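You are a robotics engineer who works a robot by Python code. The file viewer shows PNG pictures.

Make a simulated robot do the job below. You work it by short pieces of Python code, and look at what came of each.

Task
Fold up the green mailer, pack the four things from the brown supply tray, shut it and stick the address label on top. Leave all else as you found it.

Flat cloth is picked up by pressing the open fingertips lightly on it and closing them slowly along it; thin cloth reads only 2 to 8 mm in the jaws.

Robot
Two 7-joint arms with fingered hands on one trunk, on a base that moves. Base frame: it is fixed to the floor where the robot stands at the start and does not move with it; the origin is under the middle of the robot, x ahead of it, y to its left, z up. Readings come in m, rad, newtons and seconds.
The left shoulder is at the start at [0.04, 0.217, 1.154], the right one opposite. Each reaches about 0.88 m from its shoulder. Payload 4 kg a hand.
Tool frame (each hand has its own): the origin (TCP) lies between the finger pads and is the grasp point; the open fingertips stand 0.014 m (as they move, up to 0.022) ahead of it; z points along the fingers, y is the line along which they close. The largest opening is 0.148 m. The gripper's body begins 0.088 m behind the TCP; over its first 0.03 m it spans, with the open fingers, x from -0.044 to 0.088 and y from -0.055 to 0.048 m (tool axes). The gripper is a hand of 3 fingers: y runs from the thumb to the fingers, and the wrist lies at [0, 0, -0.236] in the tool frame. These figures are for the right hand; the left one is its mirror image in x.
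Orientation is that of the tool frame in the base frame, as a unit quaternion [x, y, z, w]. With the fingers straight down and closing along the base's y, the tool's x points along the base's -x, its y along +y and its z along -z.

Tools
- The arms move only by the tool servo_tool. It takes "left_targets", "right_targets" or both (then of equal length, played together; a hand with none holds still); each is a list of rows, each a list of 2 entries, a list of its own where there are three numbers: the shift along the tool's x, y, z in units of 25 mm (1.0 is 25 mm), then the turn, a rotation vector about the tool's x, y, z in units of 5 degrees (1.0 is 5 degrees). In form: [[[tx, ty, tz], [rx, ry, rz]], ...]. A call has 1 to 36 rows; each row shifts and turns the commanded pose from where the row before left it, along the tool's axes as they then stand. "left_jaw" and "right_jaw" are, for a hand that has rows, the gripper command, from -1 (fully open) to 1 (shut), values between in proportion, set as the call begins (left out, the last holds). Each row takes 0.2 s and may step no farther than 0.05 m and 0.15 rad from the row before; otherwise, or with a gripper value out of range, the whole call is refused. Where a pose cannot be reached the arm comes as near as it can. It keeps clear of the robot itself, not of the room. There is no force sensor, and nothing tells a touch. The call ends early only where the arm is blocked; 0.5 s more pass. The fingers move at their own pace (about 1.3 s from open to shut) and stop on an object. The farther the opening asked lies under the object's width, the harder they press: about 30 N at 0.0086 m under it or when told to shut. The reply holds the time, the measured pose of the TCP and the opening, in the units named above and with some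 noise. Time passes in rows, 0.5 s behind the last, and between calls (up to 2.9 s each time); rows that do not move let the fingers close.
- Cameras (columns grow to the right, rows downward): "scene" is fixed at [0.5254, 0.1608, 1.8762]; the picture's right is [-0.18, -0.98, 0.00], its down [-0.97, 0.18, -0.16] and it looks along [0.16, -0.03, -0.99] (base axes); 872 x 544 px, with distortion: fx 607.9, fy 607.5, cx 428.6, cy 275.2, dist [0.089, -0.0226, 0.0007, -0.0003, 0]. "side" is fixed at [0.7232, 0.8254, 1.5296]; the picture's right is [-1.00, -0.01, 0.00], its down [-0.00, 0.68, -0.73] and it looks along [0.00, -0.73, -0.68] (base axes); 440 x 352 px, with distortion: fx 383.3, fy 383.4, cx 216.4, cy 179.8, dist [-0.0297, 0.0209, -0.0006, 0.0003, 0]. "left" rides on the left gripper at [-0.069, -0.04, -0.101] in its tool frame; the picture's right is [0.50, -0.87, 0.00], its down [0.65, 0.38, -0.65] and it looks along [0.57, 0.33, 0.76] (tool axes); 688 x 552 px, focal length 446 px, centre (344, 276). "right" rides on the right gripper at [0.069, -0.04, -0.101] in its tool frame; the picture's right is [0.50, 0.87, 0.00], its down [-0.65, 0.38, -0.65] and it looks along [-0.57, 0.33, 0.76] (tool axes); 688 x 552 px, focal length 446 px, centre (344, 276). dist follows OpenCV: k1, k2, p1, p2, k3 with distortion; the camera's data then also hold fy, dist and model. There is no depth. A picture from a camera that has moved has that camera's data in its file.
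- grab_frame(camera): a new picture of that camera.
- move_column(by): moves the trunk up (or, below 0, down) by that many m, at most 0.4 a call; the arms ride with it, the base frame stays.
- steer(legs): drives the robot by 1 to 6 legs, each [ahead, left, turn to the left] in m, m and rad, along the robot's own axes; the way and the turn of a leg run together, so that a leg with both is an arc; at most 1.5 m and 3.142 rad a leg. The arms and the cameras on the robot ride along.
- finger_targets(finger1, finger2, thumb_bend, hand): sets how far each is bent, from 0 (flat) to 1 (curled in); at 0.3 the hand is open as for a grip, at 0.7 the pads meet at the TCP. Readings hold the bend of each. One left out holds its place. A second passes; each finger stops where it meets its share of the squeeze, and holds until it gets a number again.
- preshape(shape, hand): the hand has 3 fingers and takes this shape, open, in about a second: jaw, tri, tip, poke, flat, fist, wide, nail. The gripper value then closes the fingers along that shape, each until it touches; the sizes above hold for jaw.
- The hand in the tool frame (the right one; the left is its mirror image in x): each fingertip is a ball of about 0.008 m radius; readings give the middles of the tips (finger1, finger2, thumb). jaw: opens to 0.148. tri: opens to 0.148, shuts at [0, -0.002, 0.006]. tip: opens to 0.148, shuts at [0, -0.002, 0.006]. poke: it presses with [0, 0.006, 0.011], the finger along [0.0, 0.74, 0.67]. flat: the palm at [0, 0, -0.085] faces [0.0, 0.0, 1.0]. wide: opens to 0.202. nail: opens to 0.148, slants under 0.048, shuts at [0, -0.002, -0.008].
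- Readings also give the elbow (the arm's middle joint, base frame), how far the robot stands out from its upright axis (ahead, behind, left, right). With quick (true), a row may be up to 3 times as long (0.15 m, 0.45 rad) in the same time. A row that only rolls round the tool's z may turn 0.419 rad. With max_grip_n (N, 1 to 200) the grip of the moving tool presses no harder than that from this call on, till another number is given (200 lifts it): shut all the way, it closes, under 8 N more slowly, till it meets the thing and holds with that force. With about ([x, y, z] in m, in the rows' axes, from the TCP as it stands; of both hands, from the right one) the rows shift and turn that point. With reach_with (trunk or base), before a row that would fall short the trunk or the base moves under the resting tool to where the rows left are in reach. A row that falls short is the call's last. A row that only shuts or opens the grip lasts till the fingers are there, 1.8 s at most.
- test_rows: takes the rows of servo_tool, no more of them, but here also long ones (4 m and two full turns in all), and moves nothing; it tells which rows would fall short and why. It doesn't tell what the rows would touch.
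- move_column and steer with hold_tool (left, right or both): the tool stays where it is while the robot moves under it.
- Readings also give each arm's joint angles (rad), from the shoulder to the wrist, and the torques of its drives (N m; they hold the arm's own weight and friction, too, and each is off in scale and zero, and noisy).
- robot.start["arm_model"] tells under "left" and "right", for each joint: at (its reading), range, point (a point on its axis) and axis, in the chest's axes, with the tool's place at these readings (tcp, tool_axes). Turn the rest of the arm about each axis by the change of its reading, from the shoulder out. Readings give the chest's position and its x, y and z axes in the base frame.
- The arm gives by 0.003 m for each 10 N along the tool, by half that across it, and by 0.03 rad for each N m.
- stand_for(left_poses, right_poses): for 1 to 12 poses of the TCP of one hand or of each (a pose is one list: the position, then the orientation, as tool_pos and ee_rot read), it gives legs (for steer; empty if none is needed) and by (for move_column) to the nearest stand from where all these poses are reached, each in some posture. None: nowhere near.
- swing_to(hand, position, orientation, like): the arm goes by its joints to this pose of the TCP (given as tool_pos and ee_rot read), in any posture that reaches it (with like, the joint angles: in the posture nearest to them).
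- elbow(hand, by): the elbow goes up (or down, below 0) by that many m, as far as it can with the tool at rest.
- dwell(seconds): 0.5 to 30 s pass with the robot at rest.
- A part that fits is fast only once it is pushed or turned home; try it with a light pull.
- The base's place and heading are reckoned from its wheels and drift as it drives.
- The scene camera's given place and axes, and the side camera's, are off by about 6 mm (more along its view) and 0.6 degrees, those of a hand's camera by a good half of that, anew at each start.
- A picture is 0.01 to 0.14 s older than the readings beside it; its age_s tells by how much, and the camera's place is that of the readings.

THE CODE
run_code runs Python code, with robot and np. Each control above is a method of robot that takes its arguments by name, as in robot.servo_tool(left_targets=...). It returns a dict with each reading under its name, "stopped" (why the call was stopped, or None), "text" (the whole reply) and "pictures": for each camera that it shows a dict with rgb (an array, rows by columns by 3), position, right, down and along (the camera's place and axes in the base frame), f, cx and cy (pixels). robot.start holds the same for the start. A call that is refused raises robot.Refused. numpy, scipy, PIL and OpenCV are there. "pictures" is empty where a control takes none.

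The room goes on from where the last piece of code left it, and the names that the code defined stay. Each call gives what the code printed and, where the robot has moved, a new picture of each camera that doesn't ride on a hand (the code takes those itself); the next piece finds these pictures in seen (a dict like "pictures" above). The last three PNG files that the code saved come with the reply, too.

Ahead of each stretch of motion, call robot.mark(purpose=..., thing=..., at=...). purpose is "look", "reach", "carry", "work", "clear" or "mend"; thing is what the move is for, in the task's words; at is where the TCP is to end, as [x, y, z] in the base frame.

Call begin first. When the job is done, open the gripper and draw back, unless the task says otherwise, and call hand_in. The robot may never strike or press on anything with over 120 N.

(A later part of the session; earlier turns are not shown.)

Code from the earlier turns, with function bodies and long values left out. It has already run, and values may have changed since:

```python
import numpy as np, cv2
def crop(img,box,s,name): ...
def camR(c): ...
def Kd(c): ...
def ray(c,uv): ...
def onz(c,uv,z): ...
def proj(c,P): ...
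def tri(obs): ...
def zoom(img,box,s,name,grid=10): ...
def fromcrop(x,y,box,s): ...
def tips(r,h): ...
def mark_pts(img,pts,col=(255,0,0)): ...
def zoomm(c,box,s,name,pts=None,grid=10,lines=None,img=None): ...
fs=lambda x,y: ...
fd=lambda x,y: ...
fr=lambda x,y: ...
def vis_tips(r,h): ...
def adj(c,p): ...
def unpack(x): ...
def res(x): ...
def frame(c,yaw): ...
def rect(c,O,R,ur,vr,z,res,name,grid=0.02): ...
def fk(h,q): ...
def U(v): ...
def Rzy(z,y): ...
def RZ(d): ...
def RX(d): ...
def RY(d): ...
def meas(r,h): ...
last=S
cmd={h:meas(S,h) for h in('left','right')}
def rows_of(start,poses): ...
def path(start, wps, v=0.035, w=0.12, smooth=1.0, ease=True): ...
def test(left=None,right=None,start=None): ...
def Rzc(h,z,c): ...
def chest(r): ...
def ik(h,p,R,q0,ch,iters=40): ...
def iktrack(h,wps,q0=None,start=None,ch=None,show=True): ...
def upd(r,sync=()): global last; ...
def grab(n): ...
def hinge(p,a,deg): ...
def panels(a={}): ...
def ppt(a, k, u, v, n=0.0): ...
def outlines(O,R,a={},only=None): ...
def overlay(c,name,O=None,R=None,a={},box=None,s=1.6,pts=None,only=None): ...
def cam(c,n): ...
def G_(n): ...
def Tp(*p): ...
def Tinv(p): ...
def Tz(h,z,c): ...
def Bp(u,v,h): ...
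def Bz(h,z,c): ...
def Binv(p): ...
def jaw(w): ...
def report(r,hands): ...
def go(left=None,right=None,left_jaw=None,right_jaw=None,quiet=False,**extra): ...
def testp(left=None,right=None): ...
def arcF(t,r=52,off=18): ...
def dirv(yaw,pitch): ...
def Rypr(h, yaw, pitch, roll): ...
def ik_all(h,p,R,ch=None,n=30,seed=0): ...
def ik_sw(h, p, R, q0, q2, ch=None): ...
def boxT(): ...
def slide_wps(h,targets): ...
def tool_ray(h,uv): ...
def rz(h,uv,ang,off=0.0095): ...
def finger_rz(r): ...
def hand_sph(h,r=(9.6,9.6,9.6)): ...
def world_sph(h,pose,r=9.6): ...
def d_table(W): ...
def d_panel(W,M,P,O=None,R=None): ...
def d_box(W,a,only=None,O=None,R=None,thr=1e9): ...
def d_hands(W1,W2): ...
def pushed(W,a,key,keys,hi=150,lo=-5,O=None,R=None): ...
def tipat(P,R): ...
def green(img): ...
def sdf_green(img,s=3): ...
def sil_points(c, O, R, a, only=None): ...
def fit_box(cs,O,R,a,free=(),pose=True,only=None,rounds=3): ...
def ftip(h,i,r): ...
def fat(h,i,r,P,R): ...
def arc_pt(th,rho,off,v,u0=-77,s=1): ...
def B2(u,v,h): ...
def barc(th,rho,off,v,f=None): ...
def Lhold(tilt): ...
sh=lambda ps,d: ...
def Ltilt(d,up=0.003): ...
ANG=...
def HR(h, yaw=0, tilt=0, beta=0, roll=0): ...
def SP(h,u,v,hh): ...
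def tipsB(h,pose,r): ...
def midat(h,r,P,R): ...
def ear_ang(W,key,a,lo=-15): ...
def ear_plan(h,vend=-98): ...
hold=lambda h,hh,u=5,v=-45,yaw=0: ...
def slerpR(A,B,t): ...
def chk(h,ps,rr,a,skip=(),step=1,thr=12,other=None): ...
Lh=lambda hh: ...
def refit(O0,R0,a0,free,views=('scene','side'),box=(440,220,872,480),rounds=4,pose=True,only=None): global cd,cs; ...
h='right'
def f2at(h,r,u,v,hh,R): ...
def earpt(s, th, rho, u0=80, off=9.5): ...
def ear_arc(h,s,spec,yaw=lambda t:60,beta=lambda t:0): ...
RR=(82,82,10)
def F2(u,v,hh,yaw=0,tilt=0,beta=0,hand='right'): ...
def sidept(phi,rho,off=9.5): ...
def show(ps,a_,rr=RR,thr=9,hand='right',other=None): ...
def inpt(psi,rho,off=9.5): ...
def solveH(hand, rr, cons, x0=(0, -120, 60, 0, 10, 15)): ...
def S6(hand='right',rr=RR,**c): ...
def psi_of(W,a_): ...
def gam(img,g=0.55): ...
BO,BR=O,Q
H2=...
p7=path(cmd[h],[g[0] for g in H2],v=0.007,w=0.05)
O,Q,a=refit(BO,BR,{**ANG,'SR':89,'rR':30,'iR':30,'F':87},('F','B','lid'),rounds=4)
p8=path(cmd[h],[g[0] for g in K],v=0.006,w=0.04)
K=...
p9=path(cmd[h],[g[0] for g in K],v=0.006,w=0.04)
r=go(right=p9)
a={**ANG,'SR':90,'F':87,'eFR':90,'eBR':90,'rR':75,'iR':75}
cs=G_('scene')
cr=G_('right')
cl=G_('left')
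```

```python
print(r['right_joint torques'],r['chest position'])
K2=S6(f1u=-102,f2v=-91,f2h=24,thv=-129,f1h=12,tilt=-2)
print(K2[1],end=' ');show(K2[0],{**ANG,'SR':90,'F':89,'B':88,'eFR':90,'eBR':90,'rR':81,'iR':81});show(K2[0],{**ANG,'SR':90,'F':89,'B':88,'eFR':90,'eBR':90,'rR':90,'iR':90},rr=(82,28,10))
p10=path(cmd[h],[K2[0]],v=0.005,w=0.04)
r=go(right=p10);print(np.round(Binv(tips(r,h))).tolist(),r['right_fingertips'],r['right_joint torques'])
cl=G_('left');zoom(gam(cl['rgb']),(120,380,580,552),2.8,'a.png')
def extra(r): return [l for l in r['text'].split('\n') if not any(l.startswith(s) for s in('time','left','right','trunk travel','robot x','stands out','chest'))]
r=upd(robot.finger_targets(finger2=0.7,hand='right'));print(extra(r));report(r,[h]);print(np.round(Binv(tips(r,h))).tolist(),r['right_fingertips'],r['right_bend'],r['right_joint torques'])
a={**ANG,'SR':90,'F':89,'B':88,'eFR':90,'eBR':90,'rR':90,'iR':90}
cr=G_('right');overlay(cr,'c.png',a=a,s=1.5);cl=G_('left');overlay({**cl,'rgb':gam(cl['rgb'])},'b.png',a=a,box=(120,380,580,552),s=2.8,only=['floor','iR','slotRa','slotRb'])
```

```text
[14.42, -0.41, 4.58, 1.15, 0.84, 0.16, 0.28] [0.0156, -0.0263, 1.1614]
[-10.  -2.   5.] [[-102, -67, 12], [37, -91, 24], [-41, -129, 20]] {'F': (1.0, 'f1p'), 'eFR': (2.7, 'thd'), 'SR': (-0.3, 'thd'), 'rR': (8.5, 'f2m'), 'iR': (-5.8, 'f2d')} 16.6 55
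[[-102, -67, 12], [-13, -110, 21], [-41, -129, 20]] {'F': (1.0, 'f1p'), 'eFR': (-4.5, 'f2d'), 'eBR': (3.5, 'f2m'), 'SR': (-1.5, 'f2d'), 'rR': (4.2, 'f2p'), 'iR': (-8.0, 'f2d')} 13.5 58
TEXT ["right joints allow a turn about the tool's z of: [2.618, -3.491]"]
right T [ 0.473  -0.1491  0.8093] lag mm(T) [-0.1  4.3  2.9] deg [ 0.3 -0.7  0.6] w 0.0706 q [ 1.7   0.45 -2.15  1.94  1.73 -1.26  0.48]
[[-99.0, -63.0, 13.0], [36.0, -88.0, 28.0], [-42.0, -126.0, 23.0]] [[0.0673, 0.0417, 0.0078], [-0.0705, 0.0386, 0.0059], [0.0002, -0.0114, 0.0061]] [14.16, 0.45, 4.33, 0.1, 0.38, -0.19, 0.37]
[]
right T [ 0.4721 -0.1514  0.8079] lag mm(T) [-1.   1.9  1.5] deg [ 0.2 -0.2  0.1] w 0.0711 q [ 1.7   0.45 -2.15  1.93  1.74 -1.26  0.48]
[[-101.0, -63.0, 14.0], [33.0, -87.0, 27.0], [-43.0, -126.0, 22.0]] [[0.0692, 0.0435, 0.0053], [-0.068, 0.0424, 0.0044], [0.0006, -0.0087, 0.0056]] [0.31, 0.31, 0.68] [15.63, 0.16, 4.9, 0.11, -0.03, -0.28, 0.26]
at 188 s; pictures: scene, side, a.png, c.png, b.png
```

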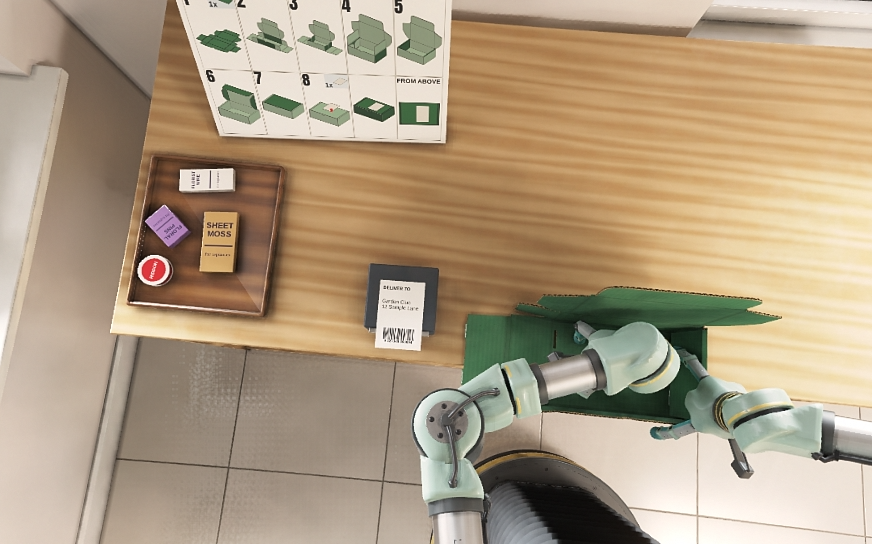

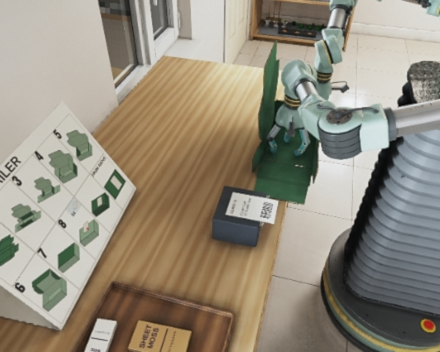

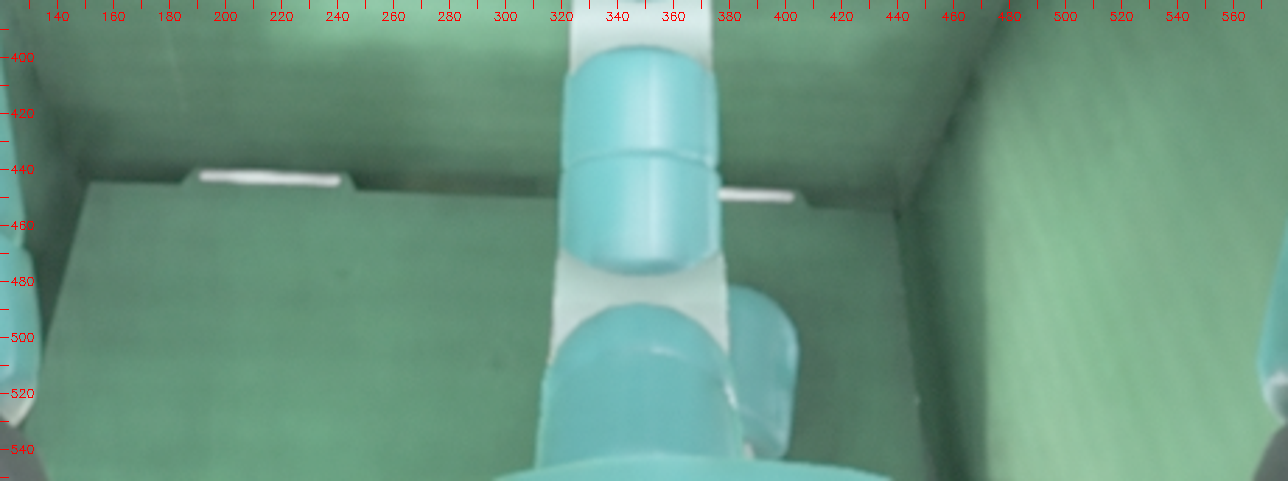

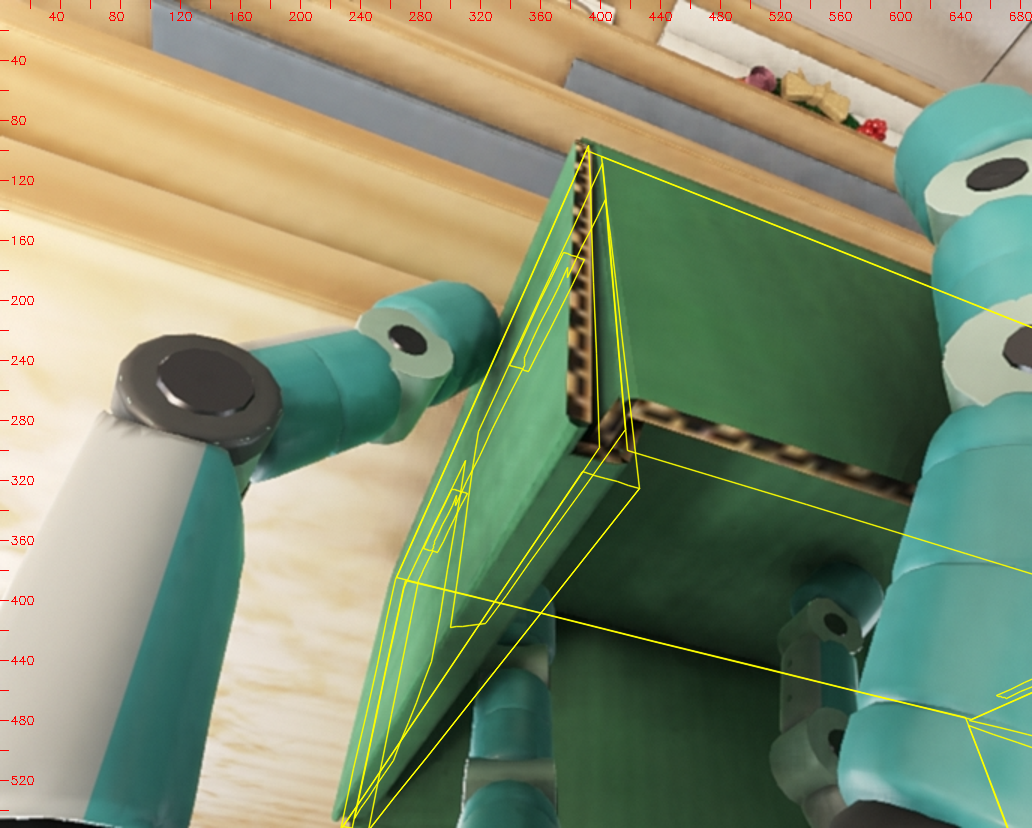

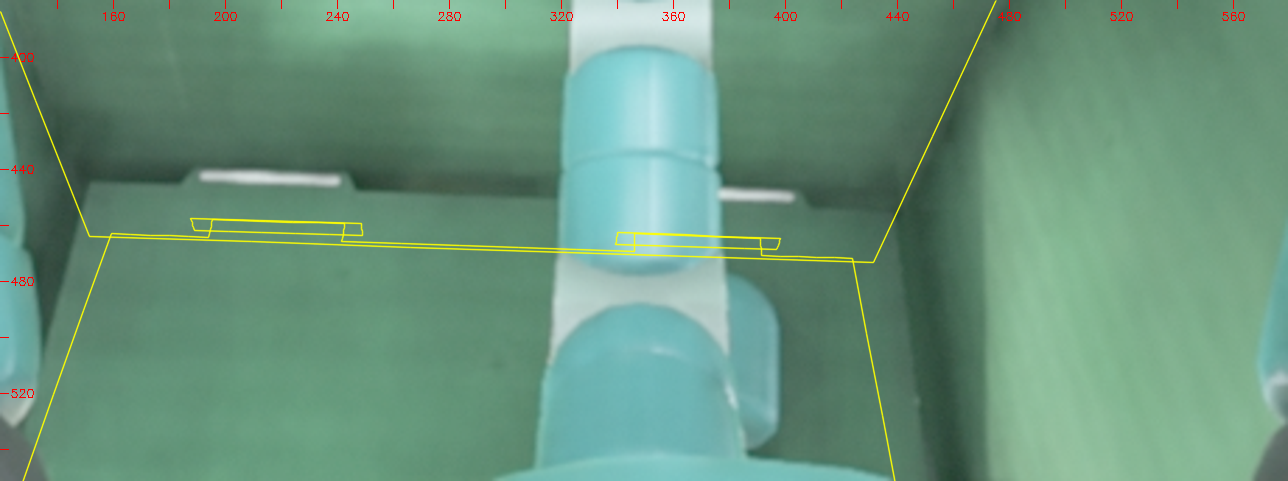

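```python
r=upd(robot.dwell(seconds=1.0));print(r['text'])
```

```text
time: 189.1
left_tool_pos: [0.5083, -0.1273, 0.7959]
left_ee_rot: [0.817, -0.576, 0.004, -0.003]
left_grip_width: 0.0652
left_shape: jaw
left_bend: [0.55, 0.55, 0.51]
left_fingertips: [[-0.0316, 0.0174, 0.0039], [0.0328, 0.0167, 0.0038], [-0.0001, -0.0413, 0.0044]]
left_joint angles: [1.23, 0.272, -1.464, 1.518, -2.522, 1.901, 1.234]
left_joint torques: [9.1, 0.08, 0.55, 0.86, 0.56, -0.09, 0.02]
left_elbow: [0.4577, 0.1507, 1.0467]
right_tool_pos: [0.4151, -0.2707, 0.8075]
right_ee_rot: [0.221, 0.974, -0.025, 0.039]
right_grip_width: 0.0714
right_shape: fingers
right_bend: [0.3, 0.31, 0.68]
right_fingertips: [[0.0692, 0.0435, 0.0053], [-0.069, 0.0424, 0.0038], [0.0006, -0.0087, 0.0056]]
right_joint angles: [1.695, 0.45, -2.155, 1.934, 1.735, -1.264, 0.48]
right_joint torques: [16.11, 1.03, 5.09, 0.2, 0.07, -0.24, 0.22]
right_elbow: [0.2843, -0.4683, 1.188]
trunk travel left (down, up): [-0.331, 0.175]
robot x, y, heading: [0.0124, -0.0274, -0.269]
stands out: [0.574, 0.276, 0.351, 0.427]
chest position: [0.0155, -0.0261, 1.1614]
chest axes: [[0.964, -0.266, -0.0027], [0.266, 0.964, 0.0], [0.0026, -0.0007, 1.0]]
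at 189 s; pictures: scene, side
```

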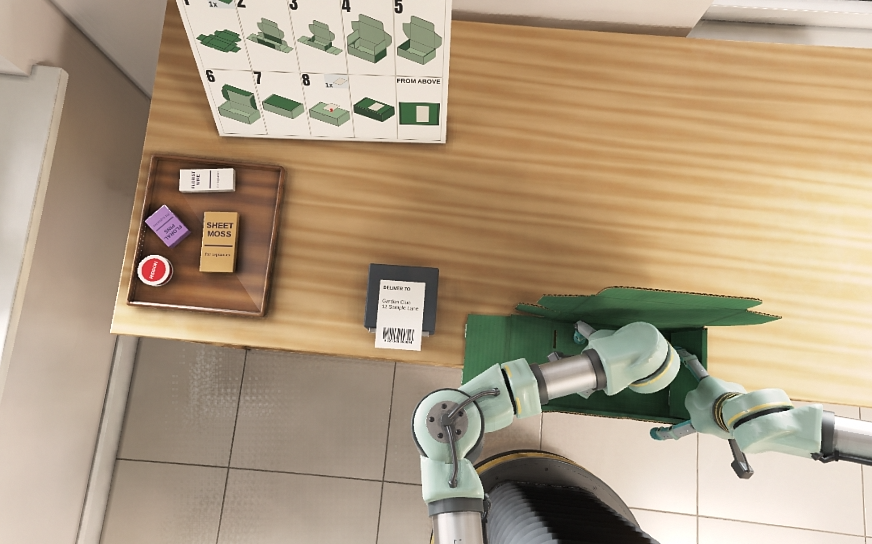

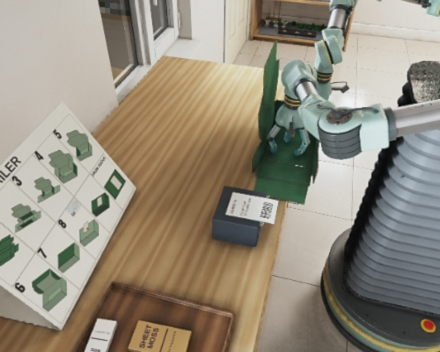

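```python
aL={**ANG,'SR':90,'F':89,'B':88,'eFR':90,'eBR':90,'rR':90,'iR':90}
K3=[S6(f1u=-100,f2v=-99,f2h=21,thv=-131,f1h=10,tilt=-6),S6(f1u=-99,f2v=-107,f2h=20,thv=-131.5,f1h=10,tilt=-8)]
for ps,x in K3: print(x,end=' ');show(ps,aL)
p11=path(cmd[h],[k[0] for k in K3],v=0.003,w=0.025);print(len(p11))
r=go(right=p11);print(np.round(Binv(tips(r,h))).tolist(),r['right_fingertips'],r['right_bend'],r['right_joint torques'])
cr=G_('right');overlay(cr,'c.png',a=aL,s=1.5);cl=G_('left');overlay({**cl,'rgb':gam(cl['rgb'])},'b.png',a=aL,box=(120,380,580,552),s=2.8,only=['floor','slotRa','slotRb'])
```

```text
[-14.  -6.   4.] [[-100, -65, 10], [37, -99, 21], [-44, -131, 21]] {'F': (-1.6, 'f1p'), 'eFR': (4.7, 'thd'), 'eBR': (5.9, 'f2d'), 'SR': (1.7, 'thd'), 'rR': (5.3, 'f2m'), 'iR': (2.4, 'f2d')} 13.5 42
[-20.  -8.   4.] [[-99, -61, 10], [35, -107, 20], [-49, -131, 22]] {'F': (-3.0, 'f1p'), 'eFR': (5.2, 'thd'), 'eBR': (-2.2, 'f2d'), 'SR': (0.8, 'f2d'), 'rR': (0.4, 'f2m'), 'iR': (-5.7, 'f2d')} 12.5 34
10
TEXT ["right joints allow a turn about the tool's z of: [2.443, -3.84]"]
right T [ 0.4678 -0.1518  0.8109] lag mm(T) [0.6 3.9 3.3] deg [ 0.8 -0.4  1.8] w 0.0729 q [ 1.73  0.36 -2.2   1.89  1.86 -1.32  0.62]
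[[-100.0, -57.0, 14.0], [37.0, -90.0, 27.0], [-48.0, -127.0, 26.0]] [[0.0708, 0.0421, 0.0061], [-0.0696, 0.0509, 0.0014], [-0.0001, -0.0094, 0.0056]] [0.3, 0.28, 0.69] [16.33, 3.52, 1.96, -1.98, 0.38, -1.16, 0.97]
at 191 s; pictures: scene, side, c.png, b.png
```

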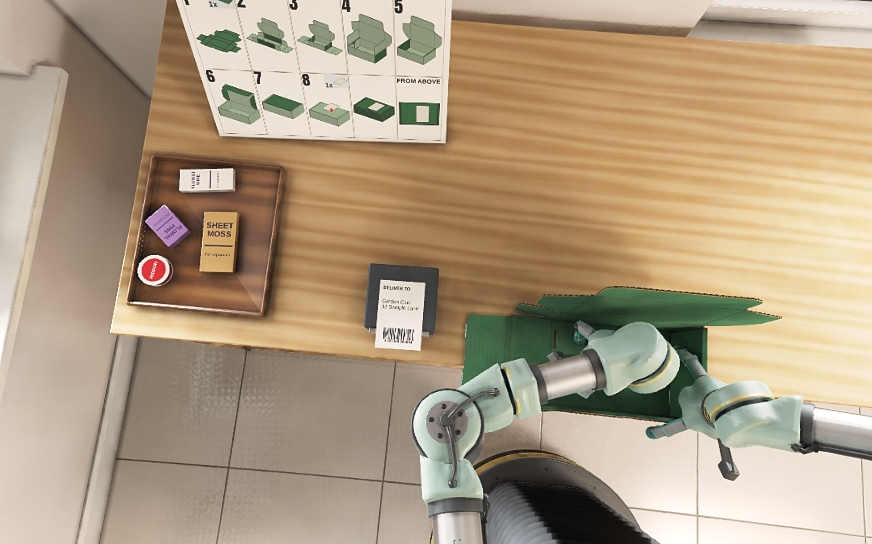

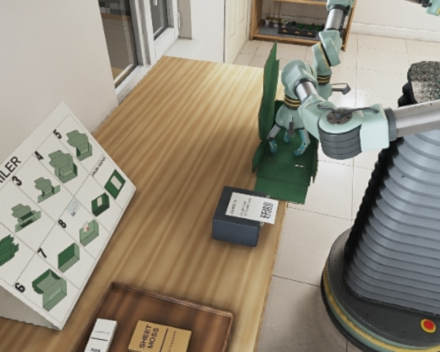

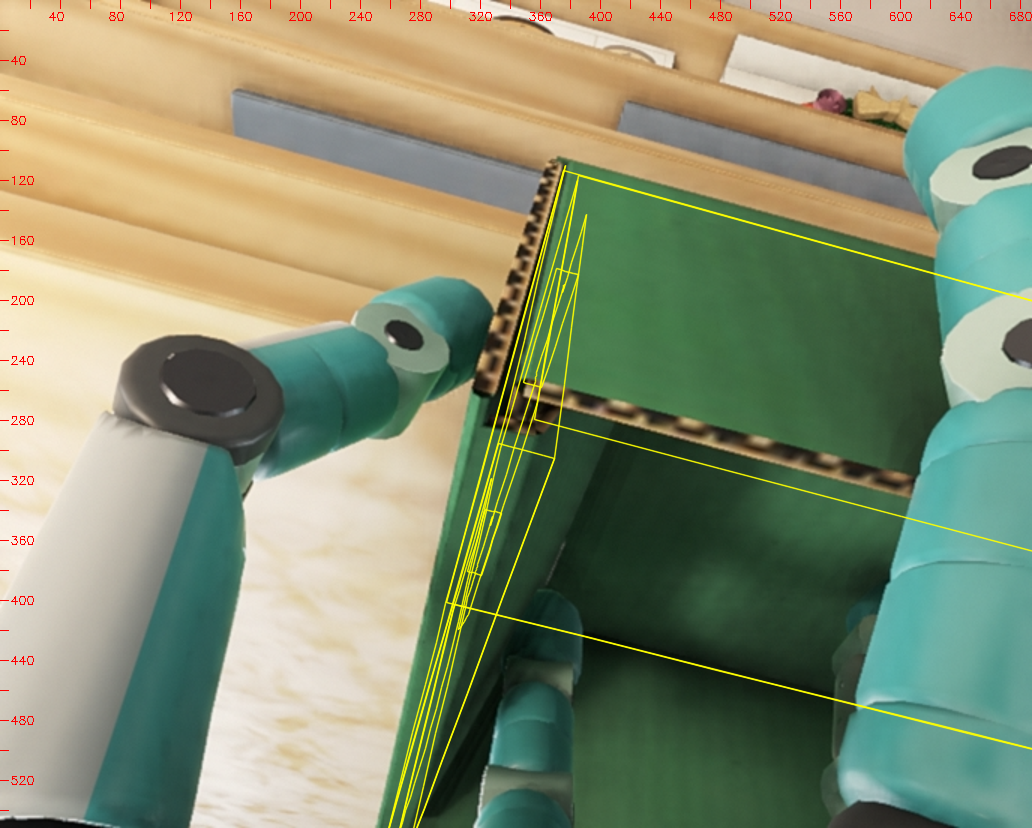

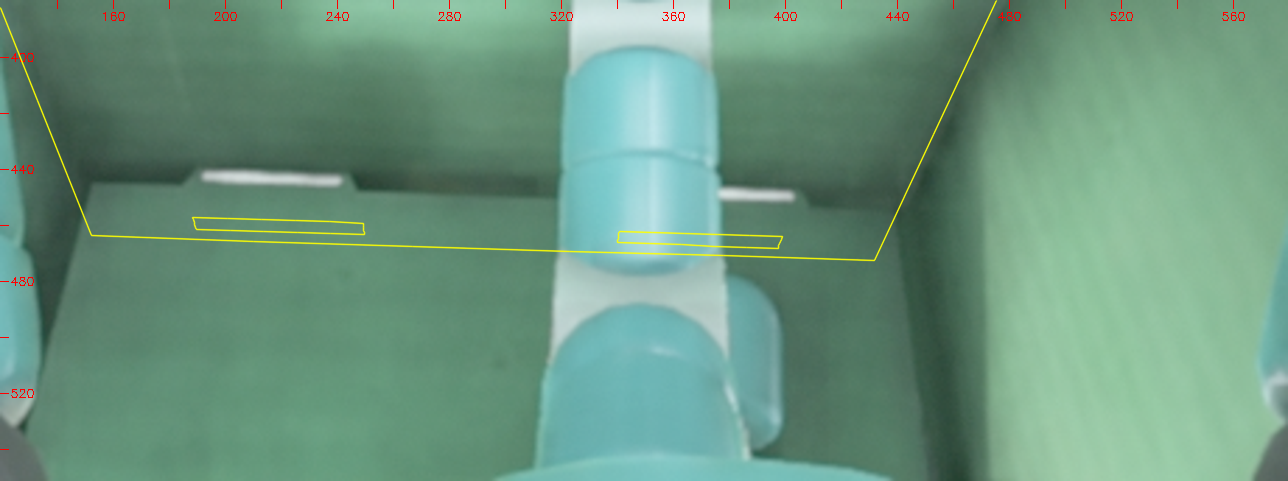

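```python
cs=G_('scene')
zoom(gam(cs['rgb']),(640,360,715,430),12,'a.png',grid=5)
zoom(gam(cr['rgb']),(180,60,340,330),4,'b.png')
zoom(gam(cl['rgb']),(140,420,280,470),9,'c.png',grid=5)
for uv in [(190,440),(243,441.5),(153,445),(260,447.5)]: print(np.round(Binv(onz(cl,uv,0.781)),1))
print(proj(cl,[Bp(-40,-110.3,0),Bp(-40,-90,0),Bp(-40,-85,0),Bp(-40,-85,3)]))
print(proj(cs,[Bp(-40,-110.3,0),Bp(-40,-90,0),Bp(-40,-85,0),Bp(-40,-85,3)]))
```

```text
[-53.4 -92.3   0. ]
[-26.8 -91.9   0. ]
[-72.8 -98.6   0. ]
[-18.4 -97.4   0. ]
[[220.068  458.189 ]
 [216.3783 438.5517]
 [215.4019 433.3554]
 [214.1393 438.974 ]]
[[681.4804 398.7364]
 [669.4601 397.4477]
 [666.5066 397.1317]
 [667.1826 397.1904]]
at 191 s; pictures: a.png, b.png, c.png
```

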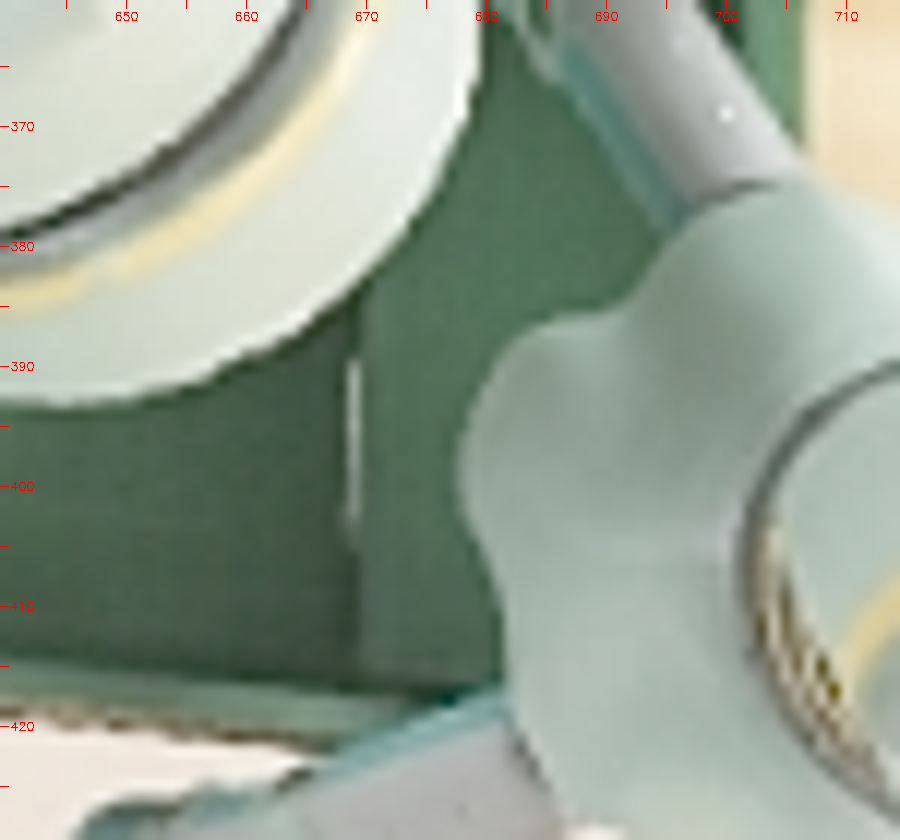

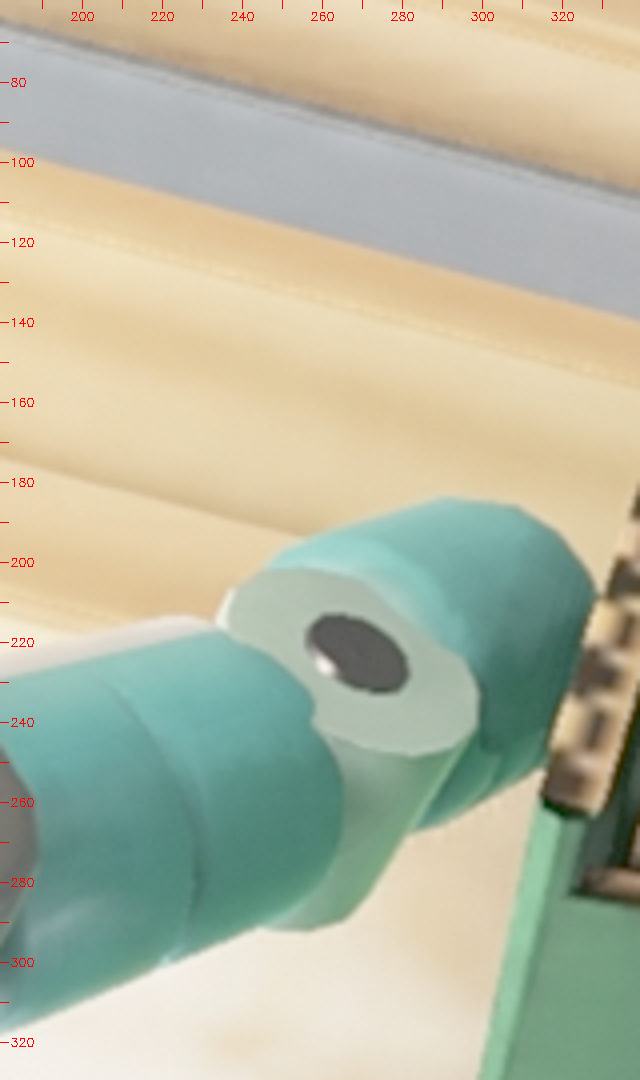

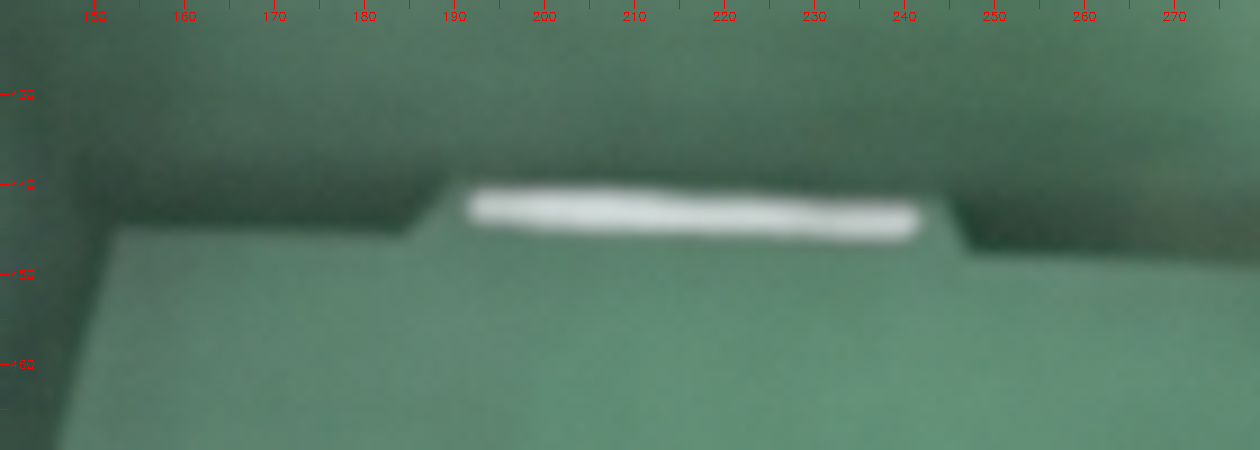

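```python
K4=S6(f1u=-99,f2v=-109,f2h=35,thv=-133,f1h=24,tilt=-8)
print(K4[1],end=' ');show(K4[0],aL)
p12=path(cmd[h],[K4[0]],v=0.003,w=0.025);print(len(p12))
r=go(right=p12);print(np.round(Binv(tips(r,h))).tolist(),r['right_fingertips'],r['right_bend'],r['right_joint torques'])
cr=G_('right');overlay(cr,'c.png',a=aL,s=1.5);cl=G_('left');overlay({**cl,'rgb':gam(cl['rgb'])},'b.png',a=aL,box=(120,380,580,552),s=2.8,only=['floor','slotRa','slotRb'])
```

```text
[-20.  -8.   4.] [[-99, -62, 24], [35, -109, 35], [-49, -133, 37]] {'F': (1.5, 'f1m'), 'eFR': (6.7, 'thd'), 'eBR': (-4.2, 'f2d'), 'SR': (-1.2, 'f2d'), 'rR': (-2.5, 'f2m'), 'iR': (-7.7, 'f2d')} 27.5 37
6
TEXT ["right joints allow a turn about the tool's z of: [2.443, -3.84]"]
right T [ 0.4659 -0.1533  0.8232] lag mm(T) [-0.9  3.9  1.1] deg [0.5 0.3 1.3] w 0.073 q [ 1.76  0.36 -2.2   1.9   1.9  -1.34  0.63]
[[-100.0, -58.0, 26.0], [32.0, -94.0, 37.0], [-50.0, -129.0, 38.0]] [[0.0701, 0.0423, 0.006], [-0.0668, 0.0494, 0.0037], [-0.0001, -0.0094, 0.0056]] [0.3, 0.3, 0.69] [17.87, 3.34, 3.32, -0.51, 0.49, -1.28, 0.71]
at 193 s; pictures: scene, side, c.png, b.png
```

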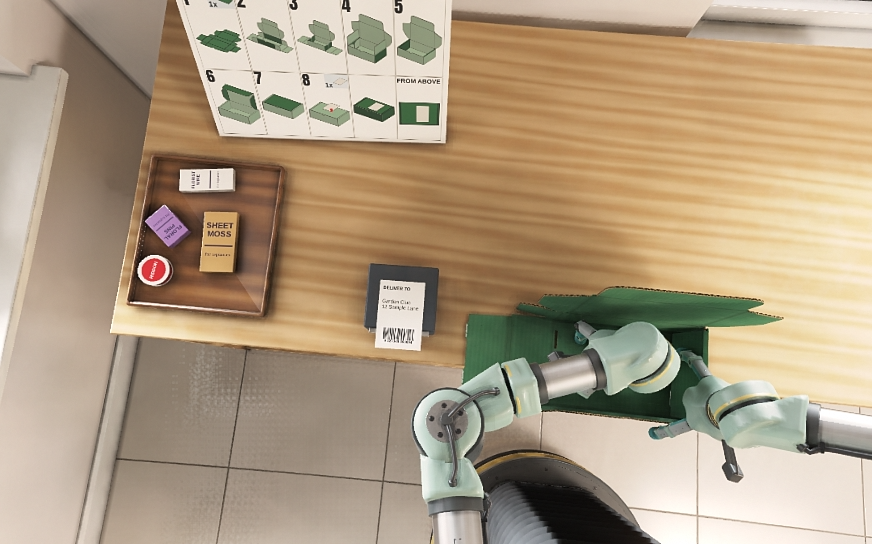

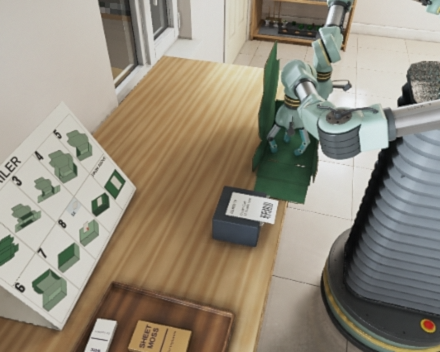

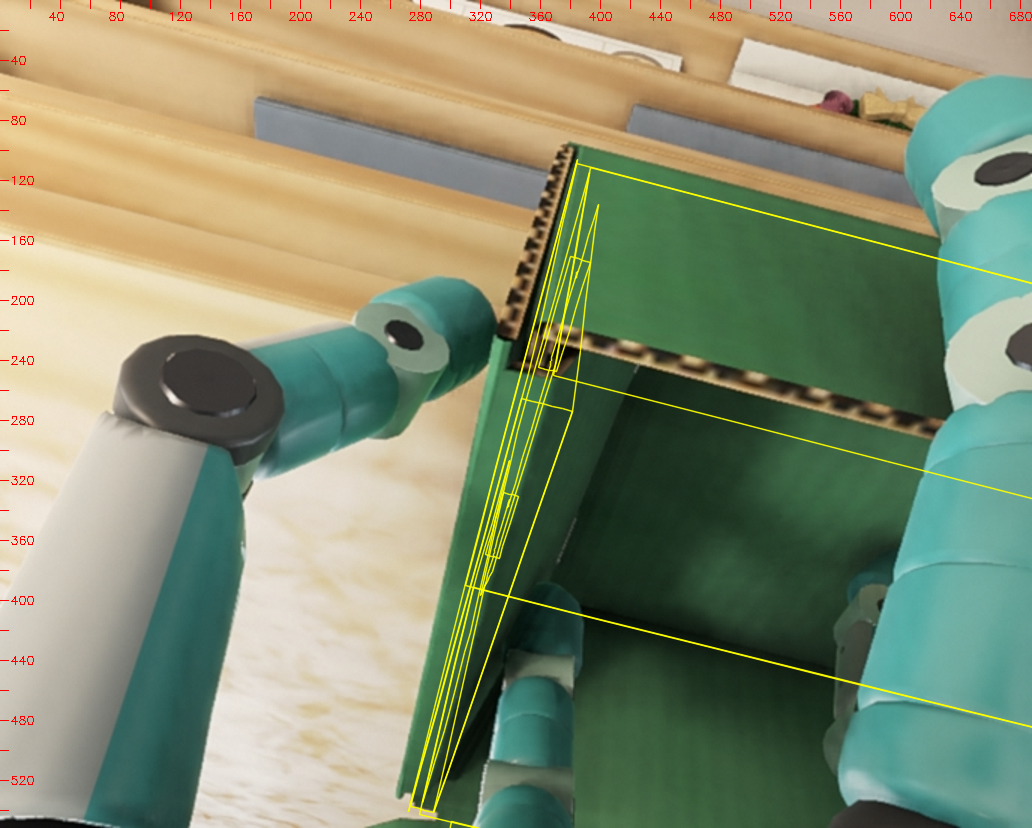

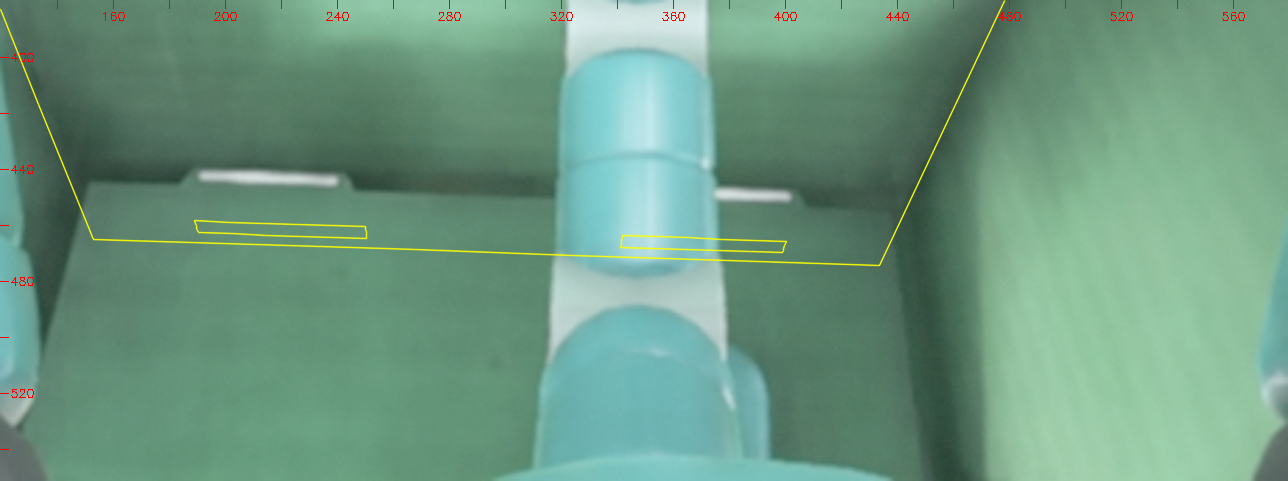

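```python
def F2r(u,v,hh,roll,tilt,beta,hand='right',r=82): return f2at(hand,r,u,v,hh,HR(hand,0,tilt,beta,-roll))
WL=world_sph('left',meas(last,'left'),38)
a162={**aL,'rR':88,'iR':74}
RO=[F2r(31,-99,35,-8,-8,4),F2r(22,-94,26,20,-13,7),F2r(14,-90,16,45,-19,10),F2r(10,-88,11.5,60,-23,10)]
p13=path(cmd[h],RO,v=0.008,w=0.09)
for ps in p13[::2]+[p13[-1]]: show(ps,a162,thr=7)
PU=F2r(10,-108,17,60,-25,10);show(PU,aL,thr=7);show(F2r(10,-104,17,60,-25,10),aL,thr=7)
print(len(p13),testp(right=p13+[PU]));iktrack(h,RO+[PU])
```

```text
[[-101, -66, 24], [34, -107, 35], [-49, -134, 36]] {'F': (3.5, 'f1m'), 'eBR': (-2.1, 'f2d'), 'SR': (0.9, 'f2d'), 'rR': (-1.0, 'f2m'), 'iR': (-10.0, 'f2d')} 27.5 39
[[-109, -82, 22], [31, -99, 35], [-46, -140, 35]] {'eBR': (5.8, 'f2d'), 'rR': (4.5, 'f2m'), 'iR': (-10.0, 'f2d')} 27.3 49
[[-112, -102, 21], [30, -96, 32], [-39, -149, 36]] {'iR': (-7.6, 'f2d')} 24.7 50
[[-112, -124, 21], [26, -94, 29], [-33, -158, 36]] {'iR': (-6.9, 'f2d')} 21.6 52
[[-110, -146, 21], [22, -93, 26], [-26, -166, 37]] {'iR': (-7.2, 'f2d')} 18.1 53
[[-102, -164, 25], [20, -90, 22], [-16, -169, 39]] {'iR': (-5.5, 'f2d')} 14.3 46
[[-92, -181, 29], [16, -90, 18], [-6, -171, 41]] {'iR': (-5.7, 'f2d')} 10.5 40
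[[-79, -195, 36], [13, -89, 15], [5, -171, 43]] {'floor': (4.0, 'f2d'), 'iR': (-6.2, 'f2d')} 7.0 31
[[-64, -204, 46], [11, -88, 12], [16, -168, 46]] {'floor': (1.2, 'f2d'), 'iR': (-6.1, 'f2d')} 4.2 17
[[-60, -206, 48], [10, -88, 11], [19, -167, 47]] {'floor': (0.7, 'f2d'), 'iR': (-6.4, 'f2d')} 3.7 14
[[-60, -225, 58], [10, -108, 17], [19, -186, 55]] {'floor': (6.1, 'f2d'), 'eFR': (5.6, 'f2m'), 'eBR': (-2.6, 'f2d'), 'SR': (0.4, 'f2d'), 'rR': (1.1, 'f2p'), 'iR': (-6.1, 'f2d')} 9.1 25
[[-60, -221, 58], [10, -104, 17], [19, -182, 55]] {'floor': (6.1, 'f2d'), 'eBR': (1.4, 'f2d'), 'SR': (4.4, 'f2d'), 'rR': (4.8, 'f2p'), 'iR': (-2.1, 'f2d')} 9.1 21
18 every row is in reach
right [ 1.74  0.41 -2.19  1.93  1.82 -1.34  0.47] err 0.000 elbow [ 0.29 -0.45  1.2 ] wrist [ 0.4  -0.25  1.05]
right [ 1.73  0.42 -2.19  1.92  1.78 -1.44  0.02] err 0.000 elbow [ 0.29 -0.46  1.2 ] wrist [ 0.4  -0.25  1.05]
right [ 1.73  0.37 -2.2   1.86  1.79 -1.55 -0.39] err 0.000 elbow [ 0.3  -0.44  1.2 ] wrist [ 0.42 -0.24  1.04]
right [ 1.72  0.31 -2.19  1.77  1.85 -1.62 -0.67] err 0.000 elbow [ 0.31 -0.42  1.2 ] wrist [ 0.44 -0.23  1.04]
right [ 1.74  0.34 -2.22  1.79  1.86 -1.64 -0.68] err 0.000 elbow [ 0.31 -0.43  1.21] wrist [ 0.43 -0.24  1.05]
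at 193 s; pictures: scene, side
```

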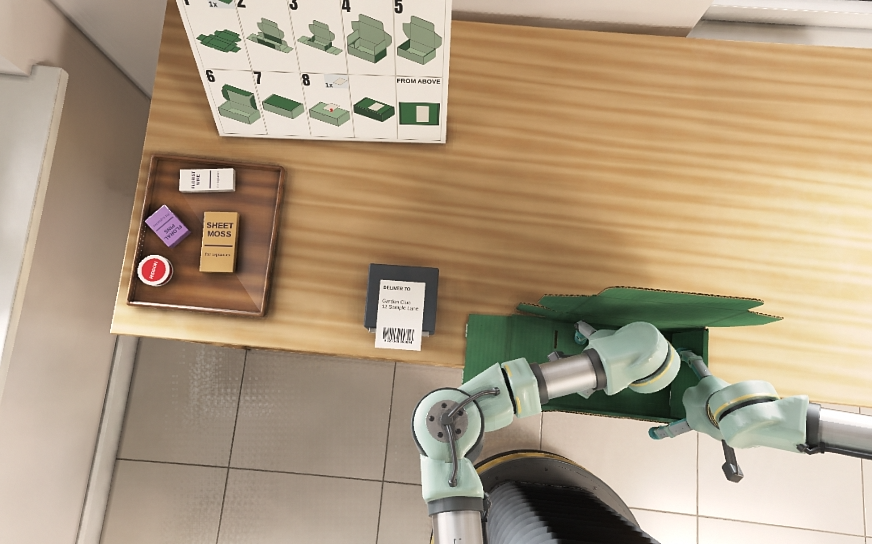

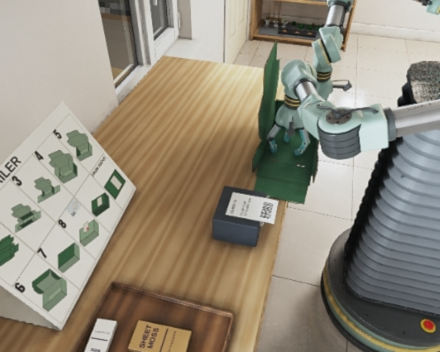

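```python
RO=[F2r(31,-99,35,-8,-8,4),F2r(22,-94,26,20,-10,8),F2r(14,-90,17,45,-13,11),F2r(10,-87,12.5,60,-15,13)]
p13=path(cmd[h],RO,v=0.008,w=0.1)
for ps in p13[3::3]+[p13[-1]]: show(ps,a162,thr=5)
PU=[F2r(10,-97,14.5,60,-18,13),F2r(10,-108,18,60,-23,13)]
for ps in PU: show(ps,aL,thr=5)
robot.mark(purpose='work',thing='green mailer (right inner wall, tabs into slots)',at=[float(x) for x in PU[-1][0]])
r=upd(robot.finger_targets(finger2=0.3,hand='right'))
r=go(right=p13);print(np.round(Binv(tips(r,h))).tolist(),r['right_fingertips'],r['right_bend'],r['right_joint torques'])
cl=G_('left');overlay({**cl,'rgb':gam(cl['rgb'])},'a.png',a=aL,box=(120,380,580,552),s=2.8,only=['floor','slotRa','slotRb'])
tp=Binv(tips(r,h))[1]
if tp[2]<18 and tp[1]>-92 and not r['stopped']:
    r=go(right=path(cmd[h],PU,v=0.003,w=0.03));print(np.round(Binv(tips(r,h))).tolist(),r['right_fingertips'],r['right_bend'],r['right_joint torques'])
cr=G_('right');overlay(cr,'c.png',a=aL,s=1.5);cl=G_('left');overlay({**cl,'rgb':gam(cl['rgb'])},'b.png',a=aL,box=(120,380,580,552),s=2.8,only=['floor','slotRa','slotRb'])
```

```text
[[-111, -96, 21], [30, -97, 33], [-41, -147, 34]] {'iR': (-8.2, 'f2d')} 25.5 53
[[-111, -133, 17], [25, -94, 28], [-30, -162, 32]] {'iR': (-7.0, 'f2d')} 20.2 60
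[[-101, -166, 18], [19, -90, 22], [-15, -170, 33]] {'iR': (-5.3, 'f2d')} 14.5 58
[[-82, -195, 22], [14, -89, 16], [3, -174, 34]] {'iR': (-5.9, 'f2d')} 8.7 57
[[-59, -210, 29], [10, -87, 12], [18, -171, 37]] {'floor': (1.8, 'f2d'), 'iR': (-5.0, 'f2d')} 4.8 50
[[-59, -210, 29], [10, -87, 12], [18, -171, 37]] {'floor': (1.8, 'f2d'), 'iR': (-5.0, 'f2d')} 4.8 50
[[-59, -219, 37], [10, -97, 14], [18, -179, 43]] {'floor': (3.7, 'f2d'), 'rR': (3.4, 'f2p'), 'iR': (2.4, 'f2p')} 6.7 48
[[-59, -227, 51], [10, -108, 18], [18, -187, 54]] {'eFR': (3.2, 'f2m'), 'eBR': (-2.6, 'f2d'), 'SR': (0.4, 'f2d'), 'rR': (-0.8, 'f2m'), 'iR': (-6.1, 'f2d')} 10.2 38
TEXT ["right joints allow a turn about the tool's z of: [3.665, -2.269]"]
right T [ 0.5227 -0.1969  0.8223] lag mm(T) [1.2 2.6 1.9] deg [ 0.9 -0.1 -0.5] w 0.0731 q [ 1.71  0.43 -2.17  1.88  1.68 -1.48 -0.67]
[[-59.0, -205.0, 29.0], [20.0, -87.0, 17.0], [19.0, -168.0, 39.0]] [[0.0701, 0.0423, 0.006], [-0.0719, 0.0327, 0.0069], [-0.0001, -0.0094, 0.0056]] [0.3, 0.31, 0.69] [15.68, 1.08, 4.35, 0.67, 0.05, -0.71, -0.06]
TEXT ["right joints allow a turn about the tool's z of: [3.665, -2.443]"]
right T [ 0.5221 -0.2107  0.8362] lag mm(T) [ 0.8  5.3 -0.2] deg [ 1.1 -0.1 -0.4] w 0.0728 q [ 1.76  0.37 -2.23  1.87  1.76 -1.58 -0.62]
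[[-59.0, -220.0, 49.0], [17.0, -91.0, 21.0], [19.0, -182.0, 54.0]] [[0.0701, 0.0423, 0.006], [-0.0826, 0.0397, 0.0016], [-0.0001, -0.0094, 0.0056]] [0.3, 0.21, 0.7] [18.36, 3.32, 1.61, -0.7, 0.24, -2.17, -0.01]
at 200 s; pictures: scene, side, a.png, c.png, b.png
```

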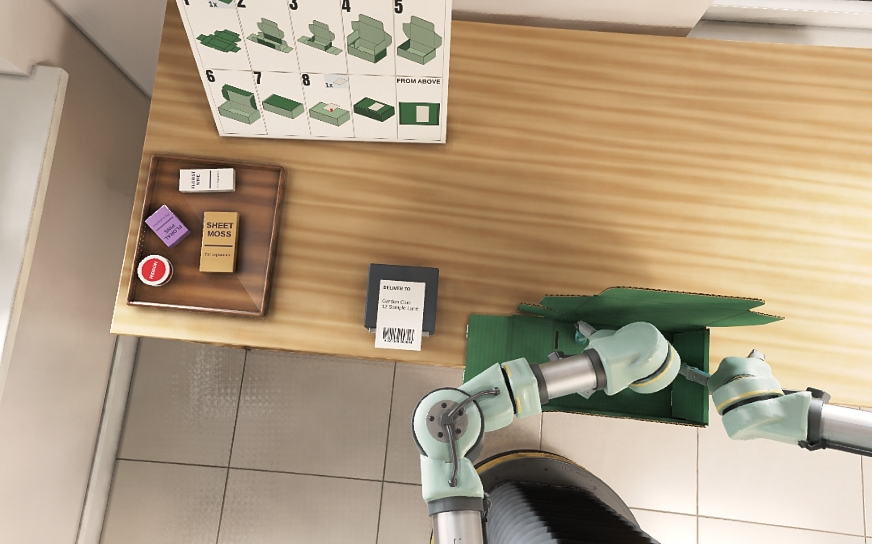

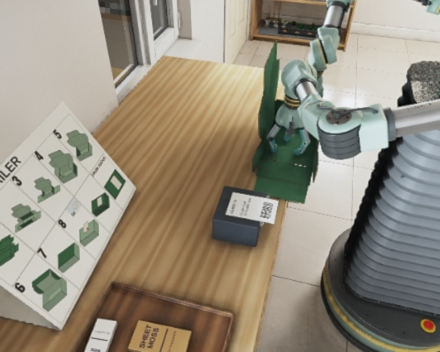

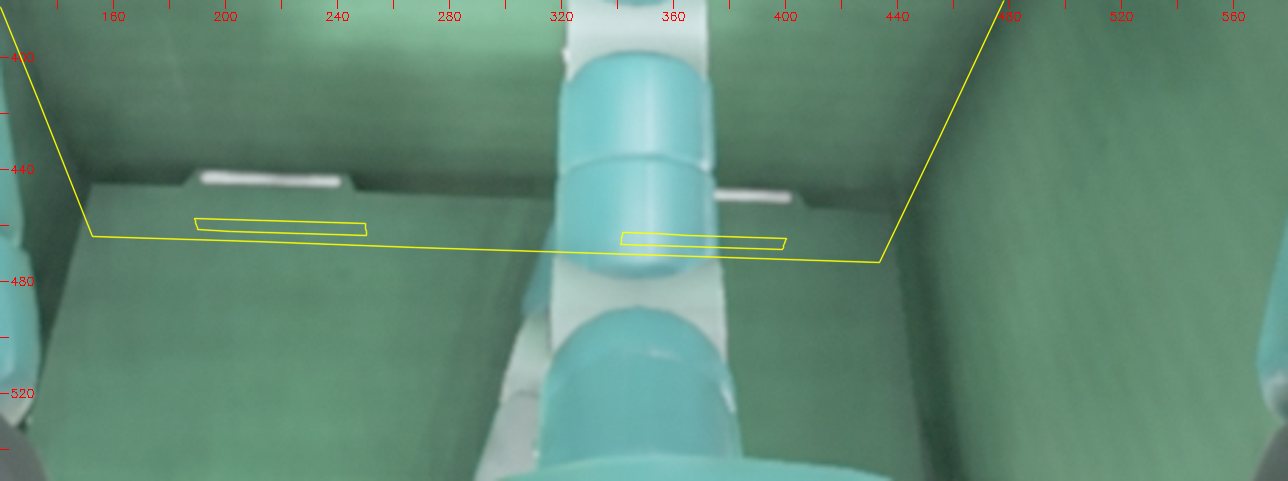

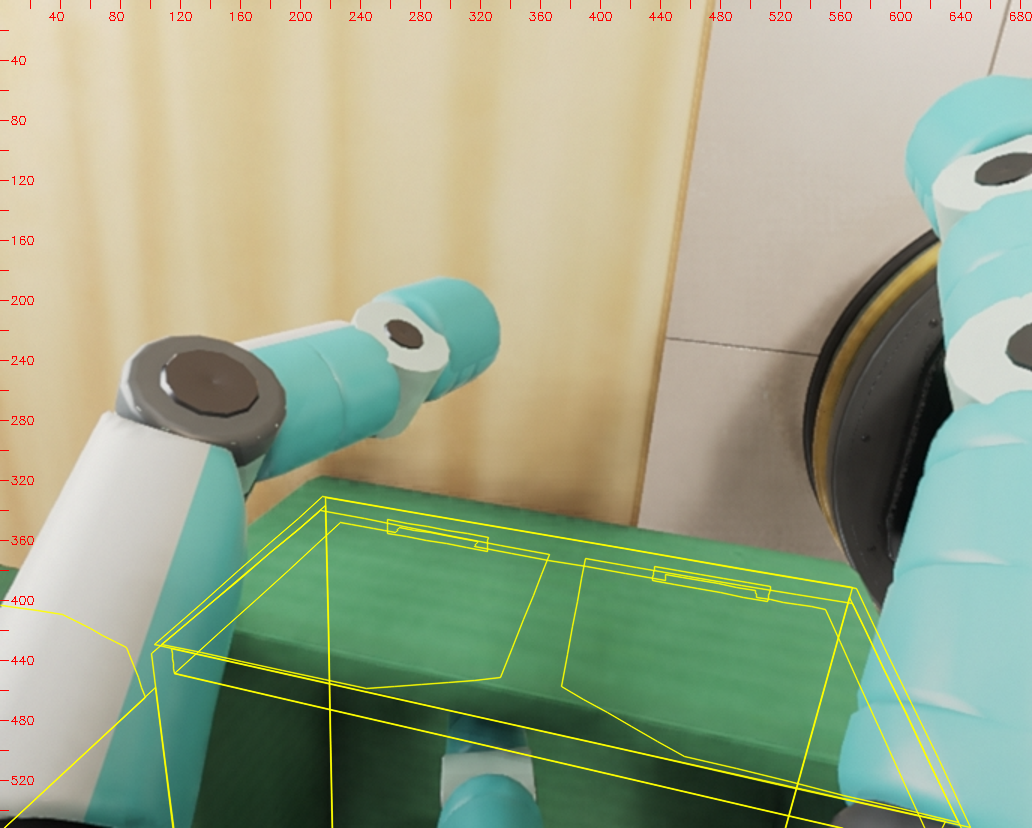

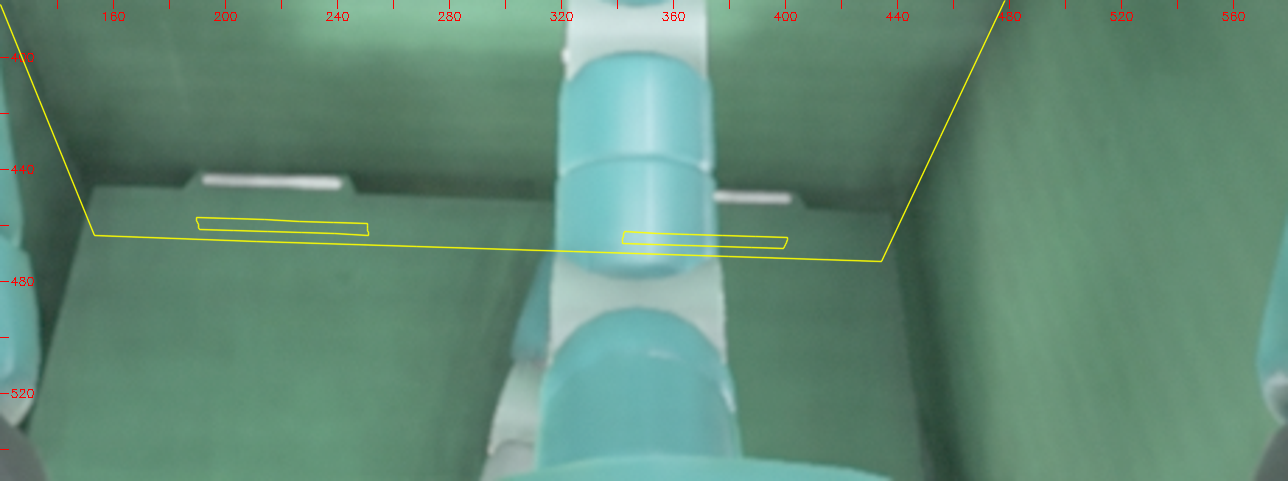

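```python
r=upd(robot.finger_targets(finger2=0.75,hand='right'));print(extra(r));report(r,[h]);print(np.round(Binv(tips(r,h))).tolist(),r['right_fingertips'],r['right_bend'],r['right_joint torques'])
cl=G_('left');overlay({**cl,'rgb':gam(cl['rgb'])},'b.png',a=aL,box=(120,380,580,552),s=2.8,only=['floor','slotRa','slotRb'])
```

```text
[]
right T [ 0.5199 -0.2144  0.8364] lag mm(T) [-1.4  1.5 -0. ] deg [ 0.4 -0.3 -0.5] w 0.0728 q [ 1.76  0.36 -2.23  1.87  1.77 -1.58 -0.62]
[[-62.0, -224.0, 50.0], [12.0, -91.0, 20.0], [16.0, -185.0, 54.0]] [[0.0701, 0.0423, 0.006], [-0.0848, 0.0439, -0.0005], [-0.0001, -0.0094, 0.0056]] [0.3, 0.18, 0.7] [15.72, 1.5, 3.6, 0.79, 0.47, -0.84, -0.21]
at 201 s; pictures: scene, side, b.png
```

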